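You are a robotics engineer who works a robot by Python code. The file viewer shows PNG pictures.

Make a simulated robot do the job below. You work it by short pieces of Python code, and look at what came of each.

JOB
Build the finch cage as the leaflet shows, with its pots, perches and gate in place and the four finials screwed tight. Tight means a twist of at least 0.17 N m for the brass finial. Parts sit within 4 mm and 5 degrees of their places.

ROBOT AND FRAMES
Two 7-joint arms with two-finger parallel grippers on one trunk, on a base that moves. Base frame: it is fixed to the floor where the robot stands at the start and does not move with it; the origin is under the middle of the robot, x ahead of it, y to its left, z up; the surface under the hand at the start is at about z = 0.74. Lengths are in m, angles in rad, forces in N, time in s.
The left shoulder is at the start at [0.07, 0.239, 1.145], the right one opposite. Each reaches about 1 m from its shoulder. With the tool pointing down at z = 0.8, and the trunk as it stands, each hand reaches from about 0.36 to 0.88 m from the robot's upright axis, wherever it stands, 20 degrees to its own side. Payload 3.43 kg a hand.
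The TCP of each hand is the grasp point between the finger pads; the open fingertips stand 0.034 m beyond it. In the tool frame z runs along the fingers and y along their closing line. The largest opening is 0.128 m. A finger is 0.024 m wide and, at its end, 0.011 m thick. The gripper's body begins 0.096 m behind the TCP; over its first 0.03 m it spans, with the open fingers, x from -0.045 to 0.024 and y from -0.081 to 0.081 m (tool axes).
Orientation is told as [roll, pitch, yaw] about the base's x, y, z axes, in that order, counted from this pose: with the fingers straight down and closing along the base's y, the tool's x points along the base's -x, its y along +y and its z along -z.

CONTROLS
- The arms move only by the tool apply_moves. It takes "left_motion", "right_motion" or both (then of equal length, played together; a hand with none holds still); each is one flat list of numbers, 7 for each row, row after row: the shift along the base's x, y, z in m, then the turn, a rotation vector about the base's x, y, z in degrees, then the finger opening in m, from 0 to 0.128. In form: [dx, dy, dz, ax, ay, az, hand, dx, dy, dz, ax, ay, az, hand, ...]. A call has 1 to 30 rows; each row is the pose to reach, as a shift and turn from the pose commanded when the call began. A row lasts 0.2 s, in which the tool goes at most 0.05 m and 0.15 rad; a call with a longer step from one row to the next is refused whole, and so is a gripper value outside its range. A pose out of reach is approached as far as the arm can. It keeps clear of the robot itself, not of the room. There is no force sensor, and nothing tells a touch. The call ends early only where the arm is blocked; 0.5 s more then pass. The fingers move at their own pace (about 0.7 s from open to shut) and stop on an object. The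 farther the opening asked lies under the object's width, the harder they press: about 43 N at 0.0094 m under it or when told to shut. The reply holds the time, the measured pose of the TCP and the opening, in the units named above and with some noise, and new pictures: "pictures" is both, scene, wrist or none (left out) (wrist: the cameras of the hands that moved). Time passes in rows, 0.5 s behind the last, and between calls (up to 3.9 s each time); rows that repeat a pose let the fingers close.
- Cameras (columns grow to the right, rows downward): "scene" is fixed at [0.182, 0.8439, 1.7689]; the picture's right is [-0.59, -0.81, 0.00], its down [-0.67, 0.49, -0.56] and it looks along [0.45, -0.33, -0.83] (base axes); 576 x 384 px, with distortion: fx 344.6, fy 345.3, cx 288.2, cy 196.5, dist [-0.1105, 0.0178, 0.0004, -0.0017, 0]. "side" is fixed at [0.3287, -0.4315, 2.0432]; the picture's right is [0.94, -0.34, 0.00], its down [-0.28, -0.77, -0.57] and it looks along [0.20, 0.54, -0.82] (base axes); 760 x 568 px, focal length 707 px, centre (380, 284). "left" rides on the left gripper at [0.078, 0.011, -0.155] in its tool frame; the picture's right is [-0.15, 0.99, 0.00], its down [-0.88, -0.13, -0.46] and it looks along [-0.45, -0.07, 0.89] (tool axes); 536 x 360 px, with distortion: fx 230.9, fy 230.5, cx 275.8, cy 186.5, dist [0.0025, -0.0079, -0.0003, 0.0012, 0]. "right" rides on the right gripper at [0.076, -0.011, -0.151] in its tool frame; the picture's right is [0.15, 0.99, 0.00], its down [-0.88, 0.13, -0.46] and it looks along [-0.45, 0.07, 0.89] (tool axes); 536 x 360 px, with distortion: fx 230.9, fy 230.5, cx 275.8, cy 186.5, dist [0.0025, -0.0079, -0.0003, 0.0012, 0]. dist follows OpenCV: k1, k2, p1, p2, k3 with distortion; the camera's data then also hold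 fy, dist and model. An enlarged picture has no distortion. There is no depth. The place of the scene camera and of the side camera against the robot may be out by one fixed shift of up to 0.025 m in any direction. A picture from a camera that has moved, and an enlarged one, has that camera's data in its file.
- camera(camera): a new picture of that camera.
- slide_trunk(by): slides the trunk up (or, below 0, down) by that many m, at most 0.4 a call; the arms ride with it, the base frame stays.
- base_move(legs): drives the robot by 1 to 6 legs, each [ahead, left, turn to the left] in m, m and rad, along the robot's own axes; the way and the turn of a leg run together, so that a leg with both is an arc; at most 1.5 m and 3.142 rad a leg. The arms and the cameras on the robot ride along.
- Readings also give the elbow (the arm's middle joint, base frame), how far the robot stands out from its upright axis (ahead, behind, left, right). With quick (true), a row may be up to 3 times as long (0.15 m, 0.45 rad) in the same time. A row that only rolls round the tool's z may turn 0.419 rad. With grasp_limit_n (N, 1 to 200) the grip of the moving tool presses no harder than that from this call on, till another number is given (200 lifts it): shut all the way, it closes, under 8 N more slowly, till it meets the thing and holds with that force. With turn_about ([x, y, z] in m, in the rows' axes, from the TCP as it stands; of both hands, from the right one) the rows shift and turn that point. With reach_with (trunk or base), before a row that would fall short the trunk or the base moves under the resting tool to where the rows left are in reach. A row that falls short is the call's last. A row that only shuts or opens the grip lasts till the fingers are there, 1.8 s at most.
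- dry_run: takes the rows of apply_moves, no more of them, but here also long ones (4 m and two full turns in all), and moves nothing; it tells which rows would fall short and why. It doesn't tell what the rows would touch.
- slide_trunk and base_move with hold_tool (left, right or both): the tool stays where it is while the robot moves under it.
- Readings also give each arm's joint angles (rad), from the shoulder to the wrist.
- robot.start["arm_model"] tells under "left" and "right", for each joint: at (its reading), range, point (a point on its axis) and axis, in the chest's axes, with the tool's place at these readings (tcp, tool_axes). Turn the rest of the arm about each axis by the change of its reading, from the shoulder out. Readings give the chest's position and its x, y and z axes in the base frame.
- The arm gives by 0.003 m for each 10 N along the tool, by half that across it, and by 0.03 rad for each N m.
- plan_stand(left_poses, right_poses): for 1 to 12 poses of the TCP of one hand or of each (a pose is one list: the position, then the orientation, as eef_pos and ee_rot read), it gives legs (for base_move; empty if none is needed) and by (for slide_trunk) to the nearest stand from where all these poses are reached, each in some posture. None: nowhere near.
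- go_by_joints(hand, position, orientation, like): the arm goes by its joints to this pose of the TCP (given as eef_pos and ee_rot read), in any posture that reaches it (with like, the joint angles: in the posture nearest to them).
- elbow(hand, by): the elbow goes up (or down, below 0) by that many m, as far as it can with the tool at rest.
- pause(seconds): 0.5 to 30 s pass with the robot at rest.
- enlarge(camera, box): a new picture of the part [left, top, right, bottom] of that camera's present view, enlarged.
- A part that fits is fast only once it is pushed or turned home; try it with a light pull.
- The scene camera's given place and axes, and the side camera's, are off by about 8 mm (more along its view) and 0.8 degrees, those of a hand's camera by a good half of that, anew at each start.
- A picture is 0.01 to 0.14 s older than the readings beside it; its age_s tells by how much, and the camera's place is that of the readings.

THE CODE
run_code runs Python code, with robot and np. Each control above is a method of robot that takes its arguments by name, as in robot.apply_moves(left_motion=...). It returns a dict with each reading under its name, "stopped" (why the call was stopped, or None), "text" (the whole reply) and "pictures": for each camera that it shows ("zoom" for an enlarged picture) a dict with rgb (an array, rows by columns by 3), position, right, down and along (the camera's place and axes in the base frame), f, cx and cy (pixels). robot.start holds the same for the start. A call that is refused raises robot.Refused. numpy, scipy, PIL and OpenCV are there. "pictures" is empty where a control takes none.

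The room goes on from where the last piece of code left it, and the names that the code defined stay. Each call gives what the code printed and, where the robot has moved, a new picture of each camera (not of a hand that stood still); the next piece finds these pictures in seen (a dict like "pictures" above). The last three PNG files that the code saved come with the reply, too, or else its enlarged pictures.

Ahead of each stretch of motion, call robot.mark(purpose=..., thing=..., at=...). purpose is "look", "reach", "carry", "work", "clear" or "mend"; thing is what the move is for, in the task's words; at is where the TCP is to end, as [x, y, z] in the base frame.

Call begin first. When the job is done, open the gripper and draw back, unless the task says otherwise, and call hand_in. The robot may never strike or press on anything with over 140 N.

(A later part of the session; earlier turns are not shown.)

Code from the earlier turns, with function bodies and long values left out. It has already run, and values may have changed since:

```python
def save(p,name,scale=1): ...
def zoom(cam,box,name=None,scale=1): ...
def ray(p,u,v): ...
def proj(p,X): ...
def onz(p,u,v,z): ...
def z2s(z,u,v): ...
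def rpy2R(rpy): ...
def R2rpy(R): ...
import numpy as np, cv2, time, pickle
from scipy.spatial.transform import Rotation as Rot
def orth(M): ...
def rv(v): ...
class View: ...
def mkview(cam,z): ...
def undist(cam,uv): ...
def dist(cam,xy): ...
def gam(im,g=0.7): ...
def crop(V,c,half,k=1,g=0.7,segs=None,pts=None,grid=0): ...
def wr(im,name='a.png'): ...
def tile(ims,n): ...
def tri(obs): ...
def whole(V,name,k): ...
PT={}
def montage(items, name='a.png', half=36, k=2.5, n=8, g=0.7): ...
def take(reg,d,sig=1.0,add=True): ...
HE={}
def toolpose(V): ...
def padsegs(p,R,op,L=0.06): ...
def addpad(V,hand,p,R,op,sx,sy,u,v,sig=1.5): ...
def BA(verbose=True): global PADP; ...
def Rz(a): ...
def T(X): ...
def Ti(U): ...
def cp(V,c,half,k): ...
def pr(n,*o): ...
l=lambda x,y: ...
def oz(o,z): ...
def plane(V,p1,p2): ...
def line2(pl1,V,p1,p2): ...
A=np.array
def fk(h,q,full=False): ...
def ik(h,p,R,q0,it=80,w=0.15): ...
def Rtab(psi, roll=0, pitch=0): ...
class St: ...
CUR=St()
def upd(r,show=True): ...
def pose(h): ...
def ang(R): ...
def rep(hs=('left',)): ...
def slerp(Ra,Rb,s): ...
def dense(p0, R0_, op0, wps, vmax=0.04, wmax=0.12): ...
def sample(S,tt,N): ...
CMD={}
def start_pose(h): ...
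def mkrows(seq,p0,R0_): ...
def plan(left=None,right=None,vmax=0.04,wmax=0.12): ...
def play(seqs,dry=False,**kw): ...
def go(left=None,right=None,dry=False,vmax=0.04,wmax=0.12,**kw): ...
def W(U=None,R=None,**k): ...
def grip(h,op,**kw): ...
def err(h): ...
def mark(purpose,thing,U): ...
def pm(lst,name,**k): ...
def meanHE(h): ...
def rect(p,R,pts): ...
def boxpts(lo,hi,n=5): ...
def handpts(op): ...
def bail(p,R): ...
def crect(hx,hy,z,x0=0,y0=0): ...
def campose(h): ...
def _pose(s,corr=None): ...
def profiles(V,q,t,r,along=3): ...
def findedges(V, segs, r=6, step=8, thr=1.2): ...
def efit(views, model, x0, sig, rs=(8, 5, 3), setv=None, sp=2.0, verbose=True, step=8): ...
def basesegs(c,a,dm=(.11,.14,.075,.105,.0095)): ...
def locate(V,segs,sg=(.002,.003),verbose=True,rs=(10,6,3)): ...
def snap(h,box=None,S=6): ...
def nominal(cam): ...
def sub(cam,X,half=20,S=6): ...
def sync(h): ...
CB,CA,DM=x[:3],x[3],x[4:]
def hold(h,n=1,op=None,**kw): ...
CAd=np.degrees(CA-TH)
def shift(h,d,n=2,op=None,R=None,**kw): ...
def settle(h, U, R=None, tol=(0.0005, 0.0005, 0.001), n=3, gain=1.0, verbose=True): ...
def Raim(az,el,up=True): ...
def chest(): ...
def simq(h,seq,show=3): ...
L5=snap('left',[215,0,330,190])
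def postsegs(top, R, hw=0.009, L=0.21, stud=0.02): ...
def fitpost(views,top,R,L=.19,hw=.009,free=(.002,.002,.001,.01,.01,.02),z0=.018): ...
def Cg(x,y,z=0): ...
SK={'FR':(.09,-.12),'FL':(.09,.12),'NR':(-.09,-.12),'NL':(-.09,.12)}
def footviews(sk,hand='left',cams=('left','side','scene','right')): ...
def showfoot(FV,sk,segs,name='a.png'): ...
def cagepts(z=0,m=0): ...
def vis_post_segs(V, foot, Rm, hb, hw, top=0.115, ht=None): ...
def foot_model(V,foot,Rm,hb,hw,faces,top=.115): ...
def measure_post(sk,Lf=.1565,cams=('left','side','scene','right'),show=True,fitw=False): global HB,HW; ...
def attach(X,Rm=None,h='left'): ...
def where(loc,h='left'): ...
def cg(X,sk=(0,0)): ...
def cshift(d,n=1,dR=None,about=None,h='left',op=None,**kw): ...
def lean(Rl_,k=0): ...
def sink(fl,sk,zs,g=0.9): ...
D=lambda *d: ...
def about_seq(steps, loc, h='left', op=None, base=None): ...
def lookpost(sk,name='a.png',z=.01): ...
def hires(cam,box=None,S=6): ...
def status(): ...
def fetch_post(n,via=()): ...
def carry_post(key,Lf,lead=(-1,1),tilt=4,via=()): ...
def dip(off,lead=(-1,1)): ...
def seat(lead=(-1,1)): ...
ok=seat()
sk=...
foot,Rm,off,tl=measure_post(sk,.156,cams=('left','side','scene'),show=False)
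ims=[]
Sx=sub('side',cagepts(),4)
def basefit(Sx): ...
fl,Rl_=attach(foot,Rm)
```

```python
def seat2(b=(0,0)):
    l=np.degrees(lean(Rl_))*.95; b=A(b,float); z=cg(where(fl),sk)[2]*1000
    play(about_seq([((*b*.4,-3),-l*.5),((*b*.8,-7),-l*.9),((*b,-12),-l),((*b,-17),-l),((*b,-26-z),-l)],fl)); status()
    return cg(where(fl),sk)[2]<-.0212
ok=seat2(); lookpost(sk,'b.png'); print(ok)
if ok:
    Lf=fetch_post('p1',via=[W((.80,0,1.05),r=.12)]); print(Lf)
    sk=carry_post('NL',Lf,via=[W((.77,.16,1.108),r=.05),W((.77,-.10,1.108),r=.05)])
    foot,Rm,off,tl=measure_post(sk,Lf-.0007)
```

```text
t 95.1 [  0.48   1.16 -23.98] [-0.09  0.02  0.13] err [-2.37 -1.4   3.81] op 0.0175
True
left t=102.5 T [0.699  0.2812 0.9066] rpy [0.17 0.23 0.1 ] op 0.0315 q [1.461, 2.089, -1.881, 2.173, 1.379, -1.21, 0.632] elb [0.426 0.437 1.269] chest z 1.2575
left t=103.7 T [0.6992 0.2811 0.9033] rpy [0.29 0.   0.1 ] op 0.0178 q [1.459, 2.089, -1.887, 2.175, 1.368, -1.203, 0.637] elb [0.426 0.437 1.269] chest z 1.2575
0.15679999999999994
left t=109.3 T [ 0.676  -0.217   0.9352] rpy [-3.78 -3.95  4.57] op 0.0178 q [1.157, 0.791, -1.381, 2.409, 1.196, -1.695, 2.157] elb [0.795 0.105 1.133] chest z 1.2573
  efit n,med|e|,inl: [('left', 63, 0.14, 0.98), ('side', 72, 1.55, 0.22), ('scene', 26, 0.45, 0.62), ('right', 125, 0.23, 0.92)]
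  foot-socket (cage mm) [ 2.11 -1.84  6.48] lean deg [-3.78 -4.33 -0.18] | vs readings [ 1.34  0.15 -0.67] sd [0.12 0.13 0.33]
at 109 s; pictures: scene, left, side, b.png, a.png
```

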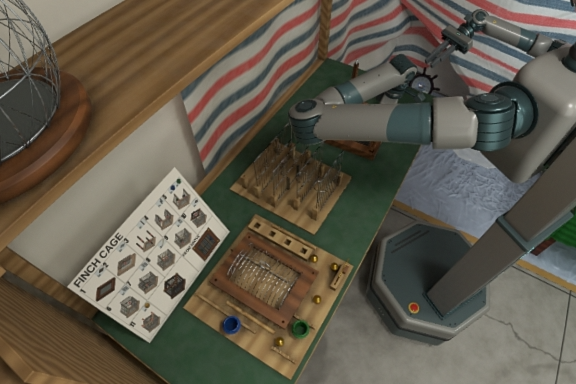

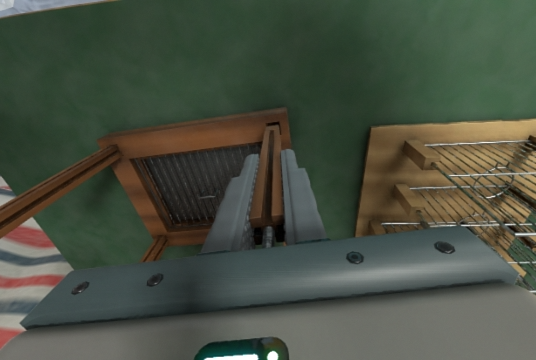

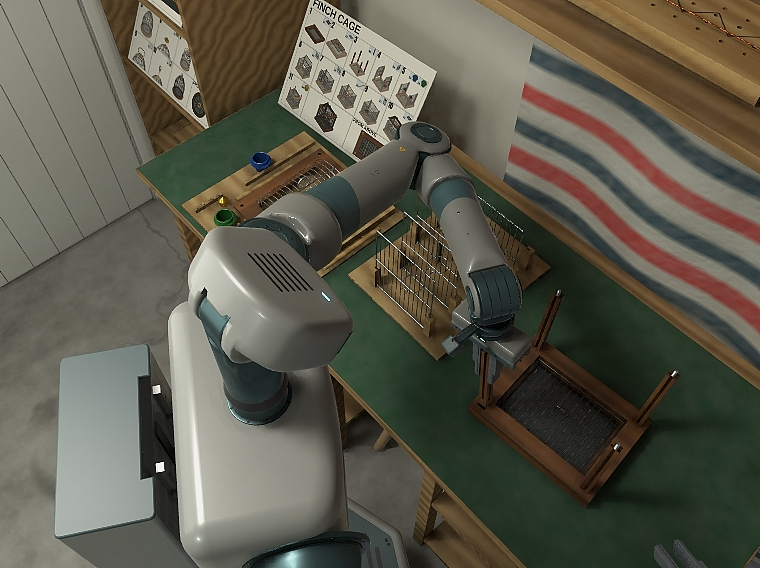

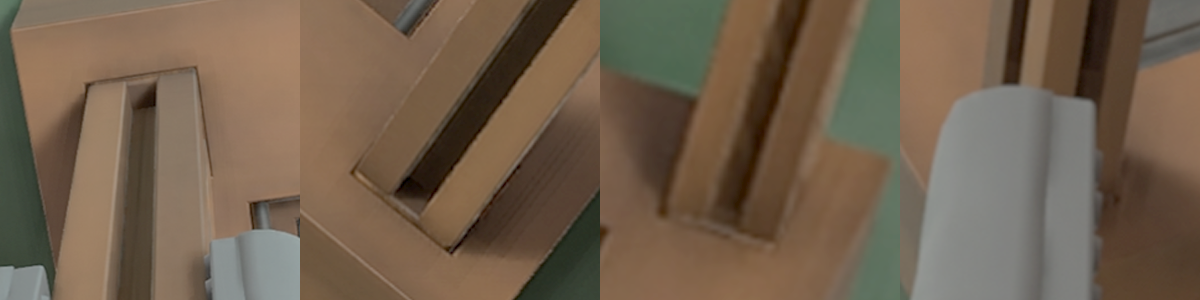

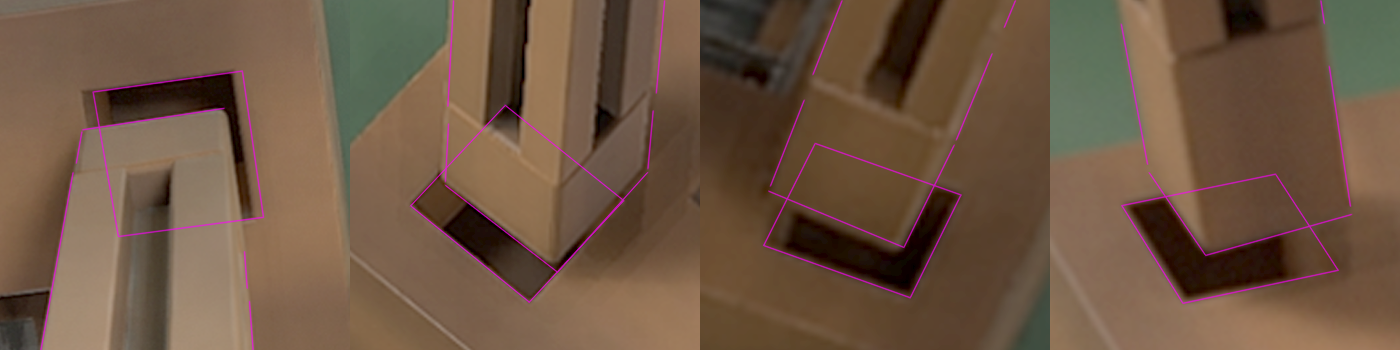

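```python
def locate(V,segs,sg=(.002,.003),verbose=True,rs=None):
    if rs is None: rs=(16,10,6,3) if V.cam in HE else (6,4,3)
    if V.cam in HE: sg=(max(sg[0],.0015),max(sg[1],.002))
    def setv(x): V.d=x
    x,sd=efit([V],lambda x,V:segs,np.zeros(6),[sg[0]]*3+[sg[1]]*3,rs=rs,setv=setv,verbose=verbose); V.d=x; return x,sd
foot,Rm,off,tl=measure_post(sk,Lf-.0007)
```

```text
efit n,med|e|,inl: [('left', 62, 0.2, 0.98), ('side', 71, 1.62, 0.18), ('scene', 26, 0.49, 0.65), ('right', 126, 0.28, 0.94)]
  foot-socket (cage mm) [ 2.06 -1.88  6.47] lean deg [-3.76 -4.31 -0.17] | vs readings [ 1.3   0.11 -0.69] sd [0.12 0.13 0.33]
at 109 s; pictures: a.png
```

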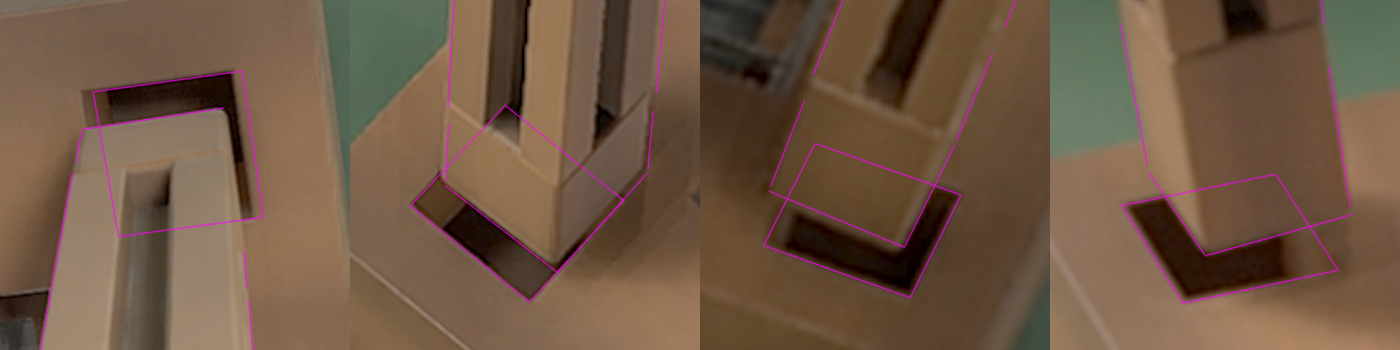

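```python
off=A([.0023,-.0008,.0065]); foot=Cg(*sk)+Rz(CA)@off
fl,Rl_=attach(foot,Rm); mark('work','post',(*T(Cg(*sk))[:2],.907))
dip(off)
def closeup(sk,z=.002,cams=('left','side','scene','right'),half_m=.017,px=200,name='a.png',segs=None,pts=None,g=.55):
    ims=[]
    for cam in cams:
        cc=Cg(*sk,z); V=sub(cam,[cc],8); k=np.linalg.norm(cc-V.pose()[0])/V.f; half=half_m/k
        if half>170: V=sub(cam,[cc],half/6+2)
        ims.append(crop(V,V.proj(cc)[0],half,px/half,g=g,segs=segs,pts=pts))
    wr(tile(ims,len(ims)),name)
closeup(sk)
```

```text
t 110.6 [ 0.44  1.42 -1.05] [-3.98 -4.84  0.04] err [-0.33 -0.26  0.81] op 0.0178
at 111 s; pictures: scene, left, side, a.png
```

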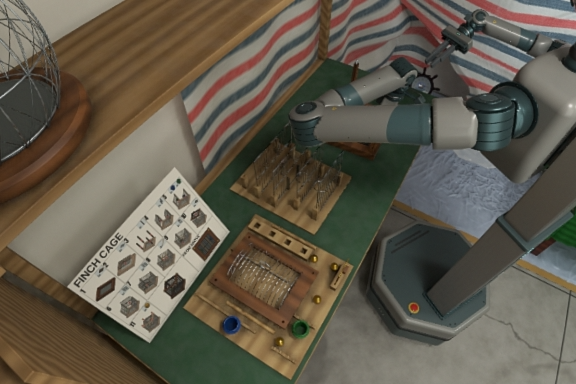

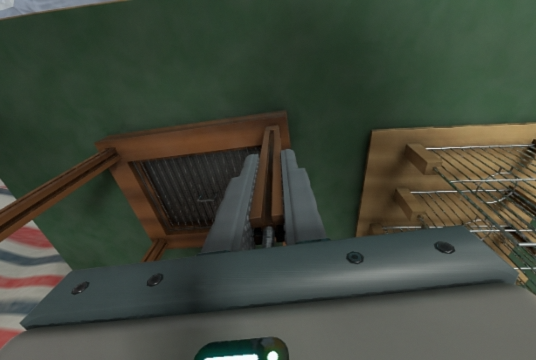

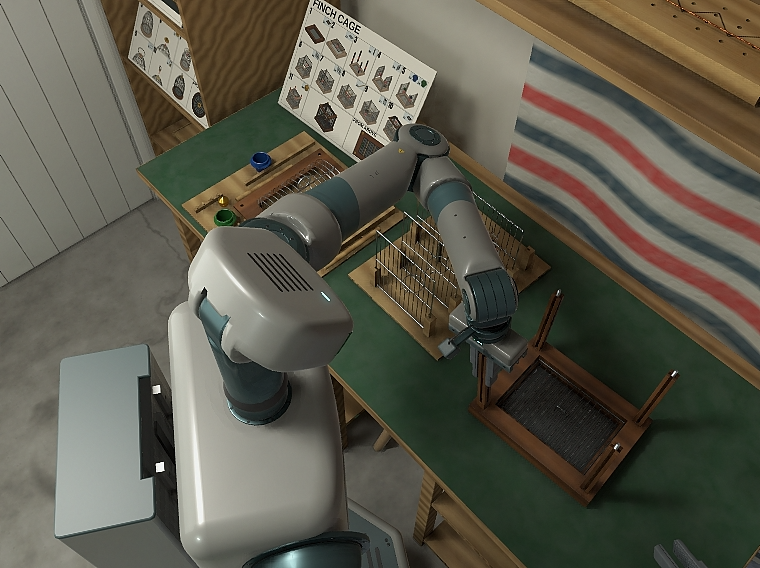

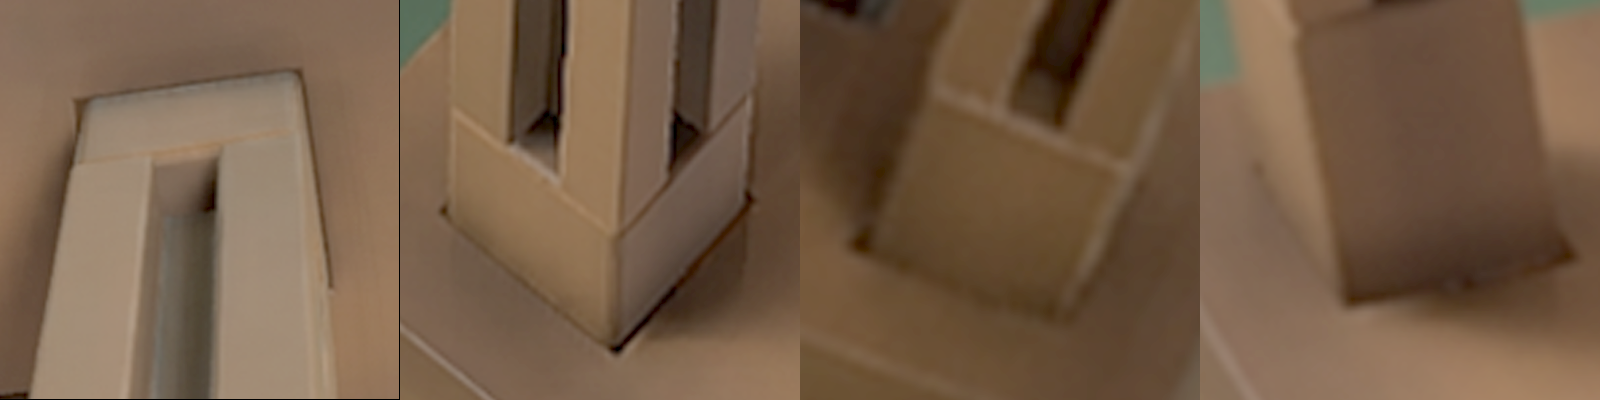

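```python
play(about_seq([((.3,-.3,-2),(.4,.5,.7)),((.7,-.7,-4),(.8,1,-.5)),((.7,-.7,-5.5),(1.2,1.5,0))],fl)); status()
ok=cg(where(fl),sk)[2]<-.0035 and seat2((.3,-.6)); print(ok); lookpost(sk)
wr(crop(L5,L5.proj(PT['p3'])[0]+[10,-15],100,4,g=.6),'b.png')
print('mm per px',np.linalg.norm((PT['p3']-[0,0,.018]-L5.pose()[0])@L5.pose()[1][:,2])/L5.f*1000/4)
```

```text
t 111.6 [-1.02  0.57 -6.5 ] [-2.66 -3.52  0.11] err [-2.95 -0.94  0.86] op 0.0178
t 112.9 [ -0.02   0.71 -24.65] [-0.04 -0.19  0.01] err [-2.32 -0.4   2.31] op 0.0178
True
mm per px 0.03618137144473622
at 113 s; pictures: scene, left, side, a.png, b.png
```

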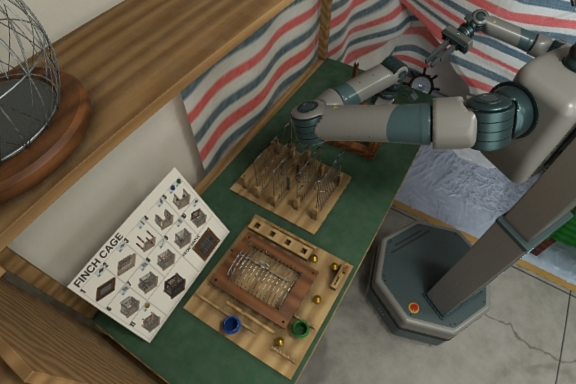

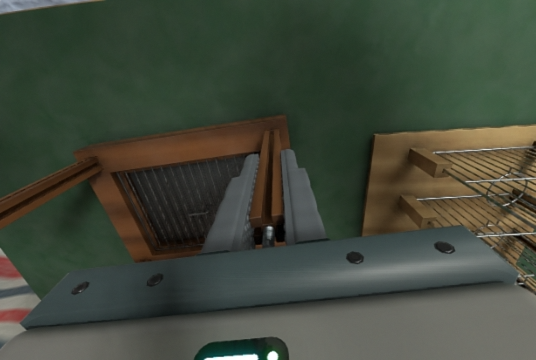

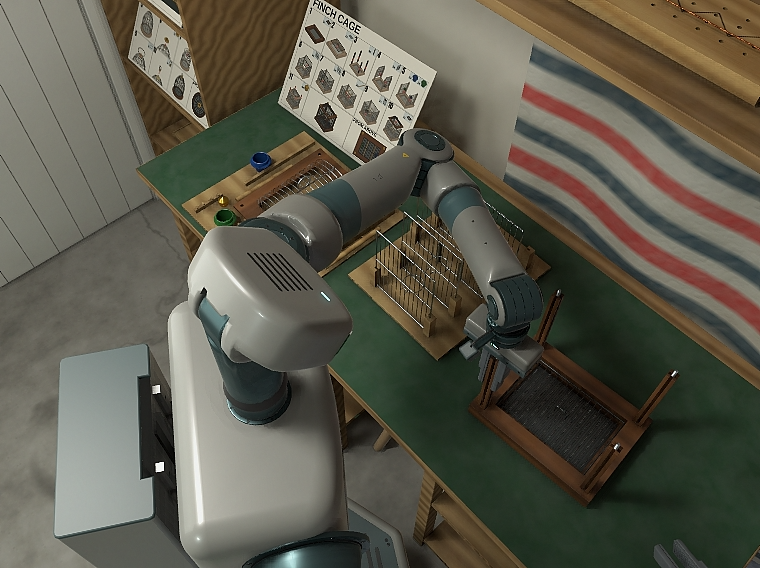

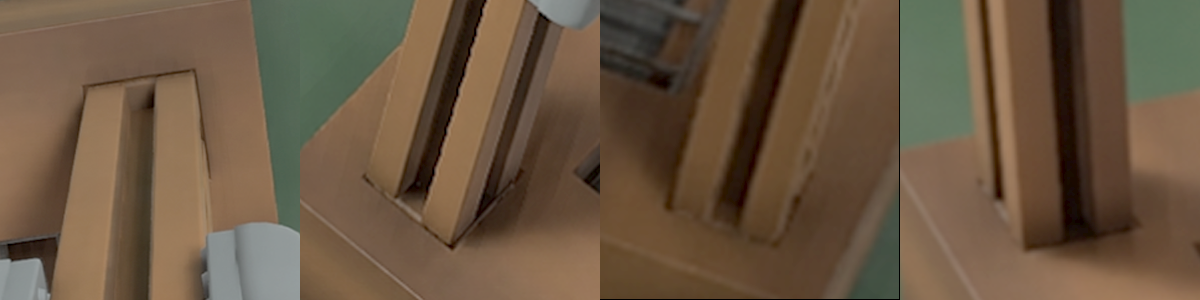

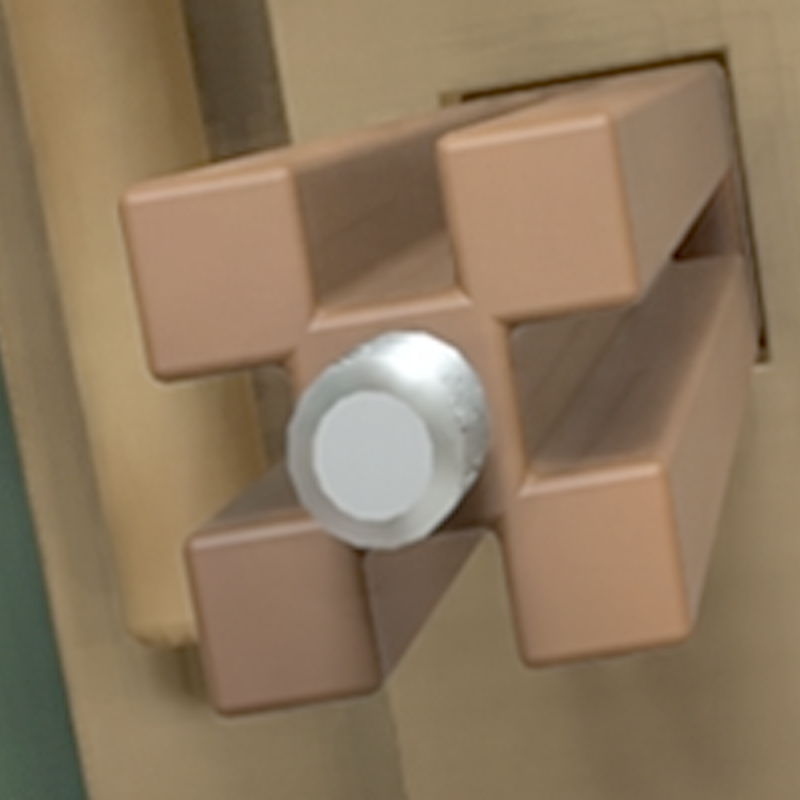

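```python
WL={1:(PT['w1a'],PT['w1b']),2:(PT['w2a'],PT['w2b']),3:(PT['w3a'],PT['w3b']),4:(PT['w4a'],PT['w4b'])}
for k_,(a_,b_) in WL.items(): d=T(a_-b_); print(k_,T((a_+b_)/2),np.linalg.norm(d),np.degrees(np.arctan2(-d[0],d[1])))
def wall_pose(k):
    a_,b_=WL[k]; d=T(a_-b_); return T((a_+b_)/2),np.degrees(np.arctan2(-d[0],d[1]))
def fetch_wall(k,psi,thing,via=(),rel=.034,zup=1.045):
    c,yw=wall_pose(k); u=T(CMD['left'][0]); zg=c[2]-.070
    mark('clear',thing[0],(u[0],u[1],zup)); grip('left',rel)
    mark('reach',thing[1],(c[0],c[1],zg))
    go(left=[W((u[0],u[1],zup),r=.02,v=.04),*via,W((c[0],c[1],1.02),Rtab(psi+yw),op=.028,r=.02),W((c[0],c[1],zg),op=.024,v=.035)],vmax=.045,wmax=.14); rep()
    e=A([c[0],c[1],zg])-T(pose('left')[0]); pc,Rc=CMD['left']; pn=pc+Ti(e*[.9,.8,.5])
    play({'left':[(pn,Rc,.02),(pn,Rc,.012),(pn,Rc,0),(pn,Rc,0)]}); rep()
fetch_wall(1,-90,('post','end wall'))
def wallsegs(c,Rm,hw,H=.1865):
    # c: middle of the bottom rail; Rm: x along the wall, y normal, z up
    q=lambda x,z:c+Rm@[x,0,z]
    return [(q(-hw,0),q(hw,0),.0018),(q(-hw,H),q(hw,H),.0018),(q(hw,0),q(hw,H),.0018),(q(-hw,0),q(-hw,H),.0018)]
p,R=pose('left'); L8=snap('left',[200,0,350,260])
h,w=L8.img.shape[:2]; wr(crop(L8,(w/2,h/2),(w/2,h/2),.5,segs=wallsegs(p+R@[0,0,.1165],R@np.diag([1,-1,-1]),.0836)))
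def posttops(cams=('side','right','scene'),keys=('FR','FL','NR','NL'),show=None):
    VS=[sub(c,cagepts()+cagepts(.215),3) for c in cams]
    for V in VS:
        if V.cam in HE: locate(V,basesegs(CB,CA,DM),verbose=False)
    out={}
    for k in keys:
        t_,R_,hw=fitpost(VS,Cg(*SK[k],.208),Rtab(CAd),L=.185,free=(.002,.002,1e-5,.012,.012,.02)); out[k]=(t_,R_); print(k,(cg(t_,SK[k])*1000).round(2),ang(R_).round(2))
    return out,VS
TOP,VS=posttops()
```

```text
1 [0.734  0.0582 0.9346] 0.16715965370113925 -0.3920064715275586
2 [0.8089 0.0577 0.9347] 0.16716214295041354 -0.3382999281068047
3 [0.879  0.0572 0.9348] 0.2268112127933848 -0.39336732561647997
4 [0.9536 0.0567 0.9345] 0.22702002421865913 -0.241642476946333
left t=118.9 T [0.7323 0.0569 0.8671] rpy [  0.23   0.23 -90.42] op 0.0248 q [0.937, 1.525, -1.457, 2.332, 1.168, -1.223, -0.18] elb [0.645 0.356 1.23 ] chest z 1.2583
left t=120.0 T [0.7321 0.0572 0.8657] rpy [ -0.11   0.17 -90.31] op 0.0022 q [0.935, 1.524, -1.457, 2.325, 1.175, -1.222, -0.188] elb [0.645 0.358 1.23 ] chest z 1.2583
  efit n,med|e|,inl: [('side', 80, 0.18, 0.96), ('right', 120, 0.13, 0.99), ('scene', 56, 0.28, 0.57)]
FR [  0.5   -0.07 208.  ] [ 0.03 -0.01  3.36]
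  efit n,med|e|,inl: [('side', 76, 0.44, 0.97), ('right', 110, 0.94, 0.53), ('scene', 32, 0.54, 0.75)]
FL [  0.15   0.76 208.  ] [ 0.17 -0.52  6.95]
  efit n,med|e|,inl: [('side', 69, 0.36, 0.8), ('right', 116, 0.14, 0.96), ('scene', 57, 0.33, 0.93)]
NR [  0.26   0.09 208.  ] [-0.07  0.08  4.2 ]
  efit n,med|e|,inl: [('side', 67, 0.07, 1.0), ('right', 116, 0.13, 0.98), ('scene', 48, 0.57, 0.88)]
NL [  0.04  -0.   208.  ] [ 0.1  -0.    4.47]
at 120 s; pictures: scene, left, side, a.png
```

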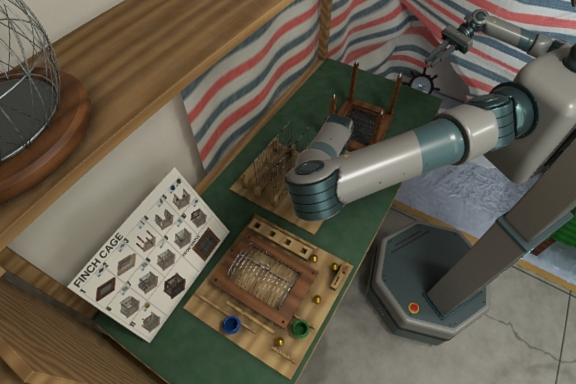

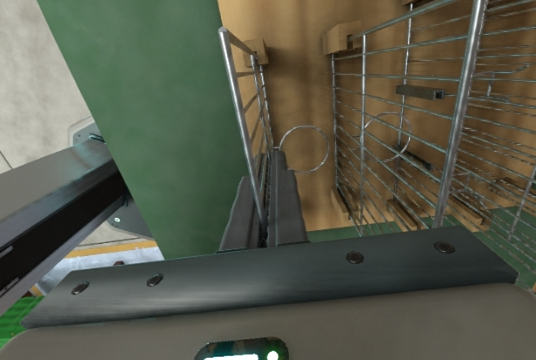

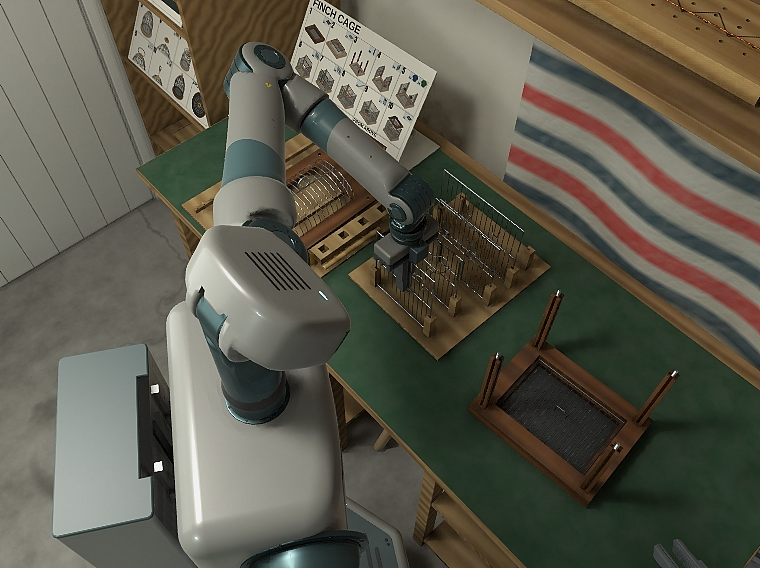

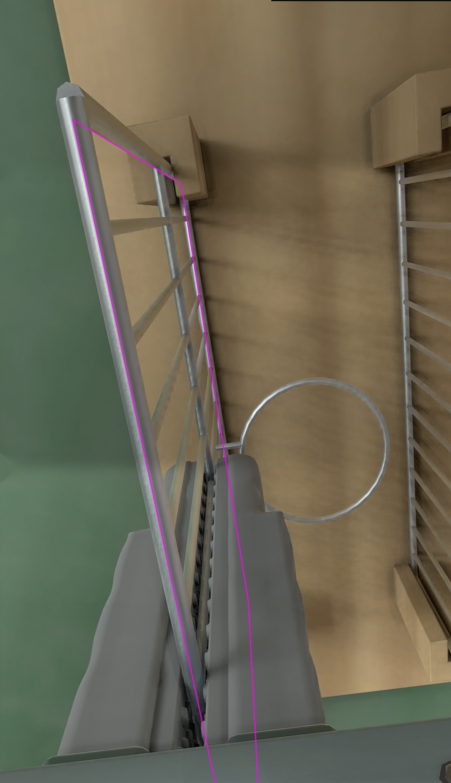

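```python
def carry_wall(xy,psi,thing,via=(),zt=1.115,zb=.214):
    u=T(CMD['left'][0]); Lb=pose('left')[0][2]-.7482; e=T(Cg(*xy,zb))+[0,0,Lb]
    mark('carry',thing,(e[0],e[1],CB[2]+.002+Lb))
    play(plan(left=[W((u[0],u[1],u[2]+.07),v=.03,r=.01),W((u[0],u[1],zt),r=.035),*via,W((e[0],e[1],zt),Rtab(psi+CAd),r=.008),W(e,v=.02)],vmax=.045,wmax=.13)); rep(); return Lb
def wire_sil(V,a,b,r,trim=.003):
    pc=V.pose()[0]; t=(b-a)/np.linalg.norm(b-a); n=np.cross(t,a-pc); n/=np.linalg.norm(n); a=a+t*trim; b=b-t*trim
    return [(a+r*n,b+r*n),(a-r*n,b-r*n)]
WR=.002
def measure_wall(xy,k,hw,Lb,cams=('side','right','left','scene'),show=True,fitd=False,x0=None,H=.1865,use=None):
    # k: quarter turns of the wall's x axis from the cage's x axis
    global WR
    p,R=pose('left'); c0=p+R@[0,0,Lb] if x0 is None else where(x0[0]); Rw0=R@np.diag([1,-1,-1]) if x0 is None else R@x0[1]
    pts=[c0+Rw0@[s*(hw+.012),0,z] for s in (1,-1) for z in (-.03,H*.6)]
    VS={}
    for cam in cams:
        VS[cam]=snap('left',[195,0,365,190]) if cam=='left' else sub(cam,pts+(cagepts() if cam=='right' else []),3)
        if cam in HE: locate(VS[cam],basesegs(CB,CA,DM),verbose=False)
    def model(x,V):
        c=c0+x[:3]; Rw=rv(x[3:6])@Rw0; q=lambda a,z:c+Rw@[a,0,z]; h=x[6]; r=x[7]
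        if V.cam=='left': return wire_sil(V,q(h,0),q(.03,0),r)+wire_sil(V,q(h,0),q(h,H*.6),r)
        return wire_sil(V,q(-h,0),q(h,0),r)+wire_sil(V,q(h,0),q(h,H*.7),r)+wire_sil(V,q(-h,0),q(-h,H*.7),r)
    w=.0004 if fitd else 1e-6
    x,sd=efit([VS[c] for c in (use or cams)],model,[0,0,0,0,0,0,hw,WR],[.002,.002,.002,.01,.01,.01,w,w],rs=(7,4,3))
    if fitd: WR=x[7]; print('hw,r',x[6:]*1000)
    c=c0+x[:3]; Rw=rv(x[3:6])@Rw0; print('  vs start',(T(x[:3])*1000).round(2),np.degrees(T(x[3:6])).round(2),'sd',(sd[:3]*1000).round(2))
    cl,Rl=attach(c,Rw); wall_report(cl,Rl,xy,k,hw)
    if show:
        ims=[]
        for s in (1,-1):
            for cam,V in VS.items():
                cc=c+Rw@[s*(hw+.002),0,-.006]; kk=np.linalg.norm(cc-V.pose()[0])/V.f; half=.025/kk
                ims.append(crop(V,V.proj(cc)[0],half,160/half,segs=model(x,V)+[sg for key in SK for sg in crect(.009,.009,.190,*(A(SK[key])+cg(TOP[key][0],SK[key])[:2]))],g=.6))
        wr(tile(ims,len(VS)))
    return cl,Rl
def wall_report(cl,Rl,xy,k,hw):
    p,R=pose('left'); c=p+R@cl; Rw=R@Rl; tl=np.degrees(Rot.from_matrix(Rz(CA).T@Rw@Rz(-k*np.pi/2)).as_rotvec())
    print('  t',CUR.r['time'],'bottom mid (cage mm)',(cg(c,xy)*1000).round(2),'tilt',tl.round(2),'err',err('left')[0]); return cg(c,xy),tl
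xy=(0,-.12); Lb=carry_wall(xy,0,'end wall',via=[W((.78,-.2,1.115),Rtab(-35),r=.1)])
cl,Rl=measure_wall(xy,2,.0836,Lb,fitd=True)
```

```text
left t=125.6 T [ 0.7928 -0.4557  1.1038] rpy [0.29 0.11 4.57] op 0.0022 q [1.637, 0.29, -1.452, 1.473, 1.621, -1.716, 1.789] elb [ 0.803 -0.117  1.294] chest z 1.2612
  efit n,med|e|,inl: [('side', 210, 0.52, 0.71), ('right', 200, 0.37, 0.9), ('left', 82, 0.23, 0.87), ('scene', 34, 0.57, 0.65)]
hw,r [83.5599  1.4835]
  vs start [-0.1  -0.14  0.13] [ 0.08 -0.19 -0.04] sd [0.09 0.07 0.06]
  t 125.6 bottom mid (cage mm) [ -2.87   1.69 213.77] tilt [ 0.35 -0.08 -0.02] err [-2.61  1.03 -0.36]
at 126 s; pictures: scene, left, side, a.png
```

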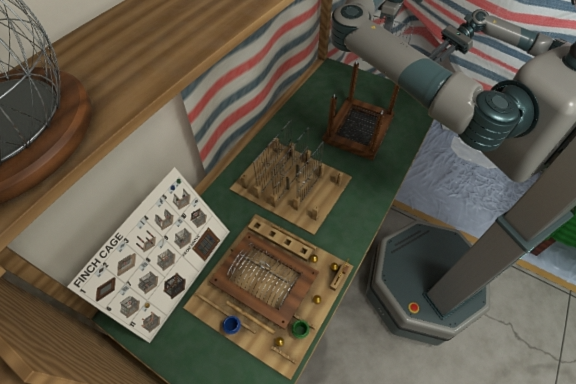

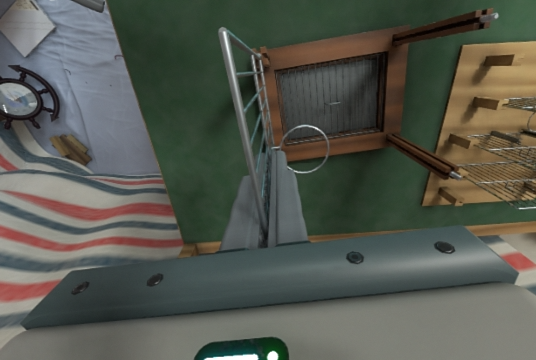

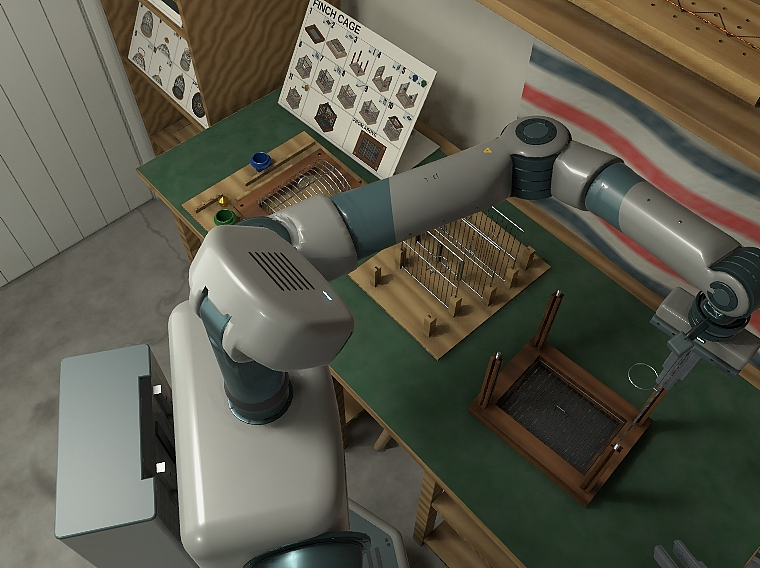

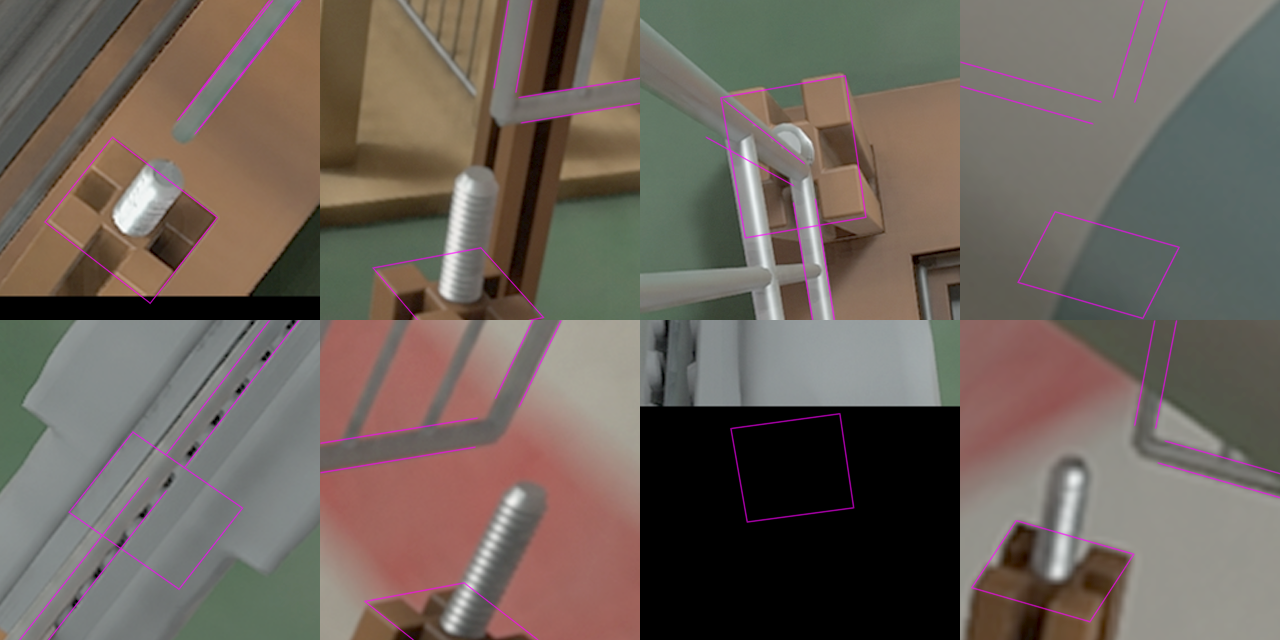

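```python
WR=.0015
def wall_to(cl,Rl,xy,k,hw,goal,z,n=3,g=1.0,tilt=True):
    p,R=pose('left'); o=cg(p+R@cl,xy)*1000; tl=np.degrees(Rot.from_matrix(Rz(CA).T@R@Rl@Rz(-k*np.pi/2)).as_rotvec())
    d=(A(goal)-o[:2])*g; r=-tl*(np.abs(tl)>.3)*.8*tilt
    play(about_seq([((*d,(z-o[2])*(i+1)/n),r) for i in range(n)],cl)); return wall_report(cl,Rl,xy,k,hw)
wall_to(cl,Rl,xy,2,.0836,(.4,0),195.5,4,tilt=False)
cl,Rl=measure_wall(xy,2,.0836,Lb,x0=(cl,Rl),cams=('side','right','left'))
```

```text
t 126.8 bottom mid (cage mm) [ -0.94  -2.48 196.67] tilt [ 0.35 -0.14 -0.02] err [-3.86 -1.56  0.81]
  efit n,med|e|,inl: [('side', 234, 0.48, 0.66), ('right', 237, 0.46, 0.92), ('left', 81, 0.11, 0.9)]
  vs start [0.23 1.34 0.51] [0.09 0.1  0.06] sd [0.08 0.06 0.07]
  t 126.8 bottom mid (cage mm) [ -0.6   -1.15 197.18] tilt [ 0.45 -0.04  0.04] err [-3.86 -1.56  0.81]
at 127 s; pictures: scene, left, side, a.png
```

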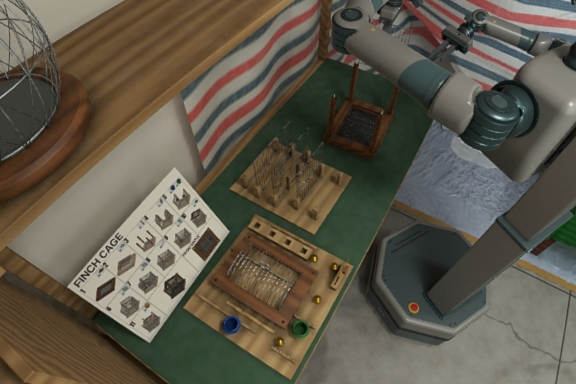

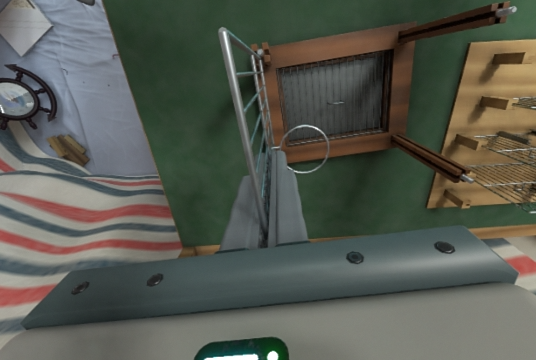

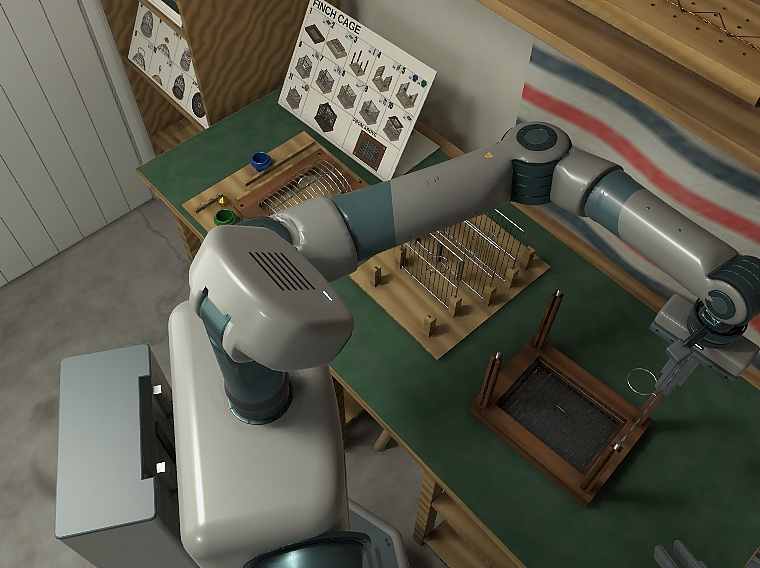

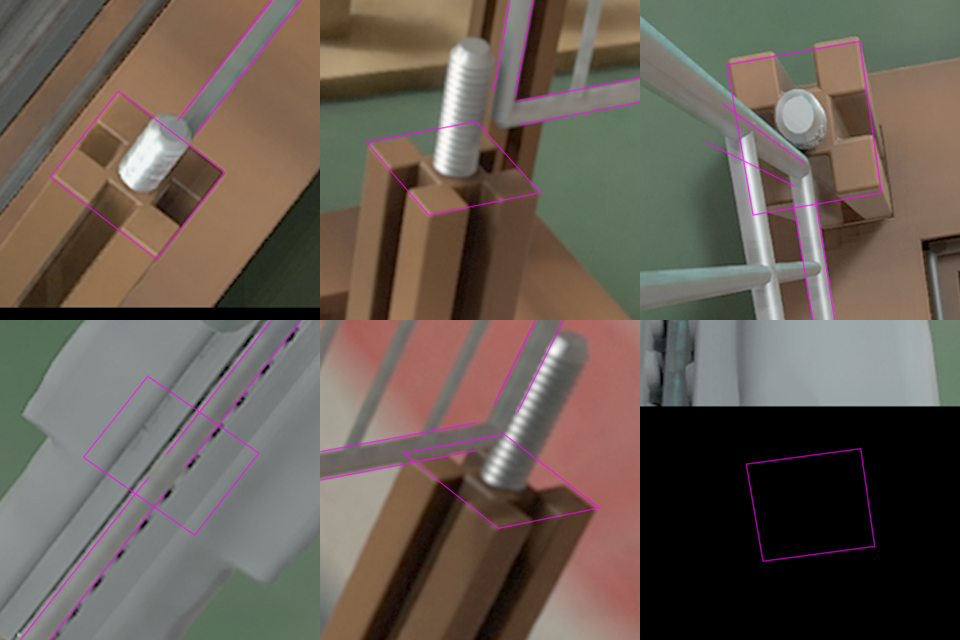

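```python
mark('work','end wall',(*T(Cg(*xy))[:2],CB[2]+.002+Lb))
wall_to(cl,Rl,xy,2,.0836,(.4,0),184,4,g=.85,tilt=False)
def wall_look(xy,k,hw,z=.19,cams=('side','right','left')):
    ims=[]; ax=Rz(CA+k*np.pi/2)[:,0]
    for s in (1,-1):
        for cam in cams:
            if cam=='left' and s==-1: continue
            cc=Cg(*xy,z)+s*ax*(hw+.002); V=sub(cam,[cc],25); kk=np.linalg.norm(cc-V.pose()[0])/V.f; half=.02/kk; ims.append(crop(V,V.proj(cc)[0],half,150/half,g=.6))
    wr(tile(ims,len(ims)))
wall_look(xy,2,.0836)
```

```text
t 128.2 bottom mid (cage mm) [  0.85   0.18 184.28] tilt [0.45 0.01 0.04] err [-3.17 -1.15  1.09]
at 128 s; pictures: scene, left, side, a.png
```

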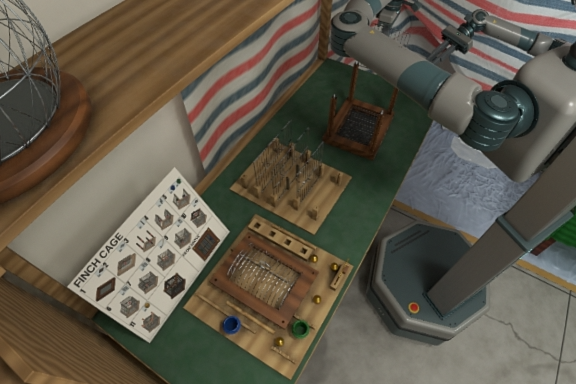

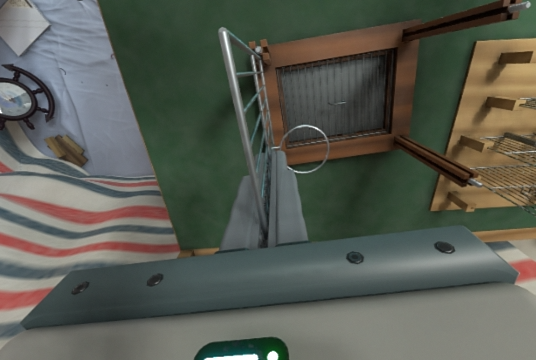

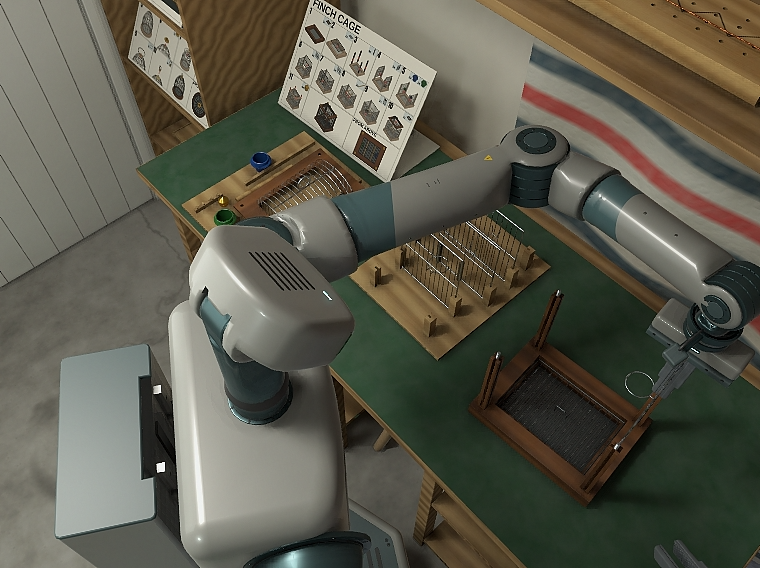

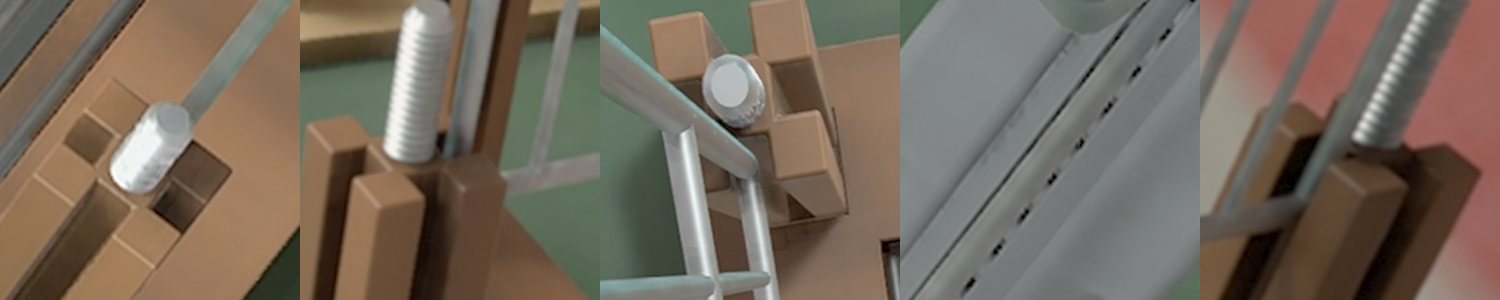

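```python
def wall_down(cl,Rl,xy,k,hw,goal=(0,0)):
    for z,n in ((100,5),(12,5),(-.5,2)):
        p,R=pose('left'); o=cg(p+R@cl,xy)*1000; tl=np.degrees(Rot.from_matrix(Rz(CA).T@R@Rl@Rz(-k*np.pi/2)).as_rotvec())
        d=(A(goal)-o[:2])*.6; r=-tl*(np.abs(tl)>.25)*.7
        play(about_seq([((*(d*(i+1)/n),(z-o[2])*(i+1)/n),r*(i+1)/n) for i in range(n)],cl)); o,tl=wall_report(cl,Rl,xy,k,hw)
        if o[2]*1000>z+5: print('HELD UP'); return False
    return True
ok=wall_down(cl,Rl,xy,2,.0836,(.3,0))
Rx=sub('right',cagepts()+cagepts(.215),3); h,w=Rx.img.shape[:2]; wr(crop(Rx,(w/2,h/2),(w/2,h/2),.9))
```

```text
t 129.7 bottom mid (cage mm) [  0.11   0.54 100.37] tilt [ 0.16 -0.1   0.04] err [-3.85 -0.8   1.47]
  t 131.9 bottom mid (cage mm) [ 1.07  0.65 13.47] tilt [-0.06 -0.04  0.04] err [-2.97  0.18  2.94]
  t 132.8 bottom mid (cage mm) [ 2.05 -0.9   1.37] tilt [ 0.17  0.13 -0.07] err [-1.05 -1.31  4.81]
at 133 s; pictures: scene, left, side, a.png
```

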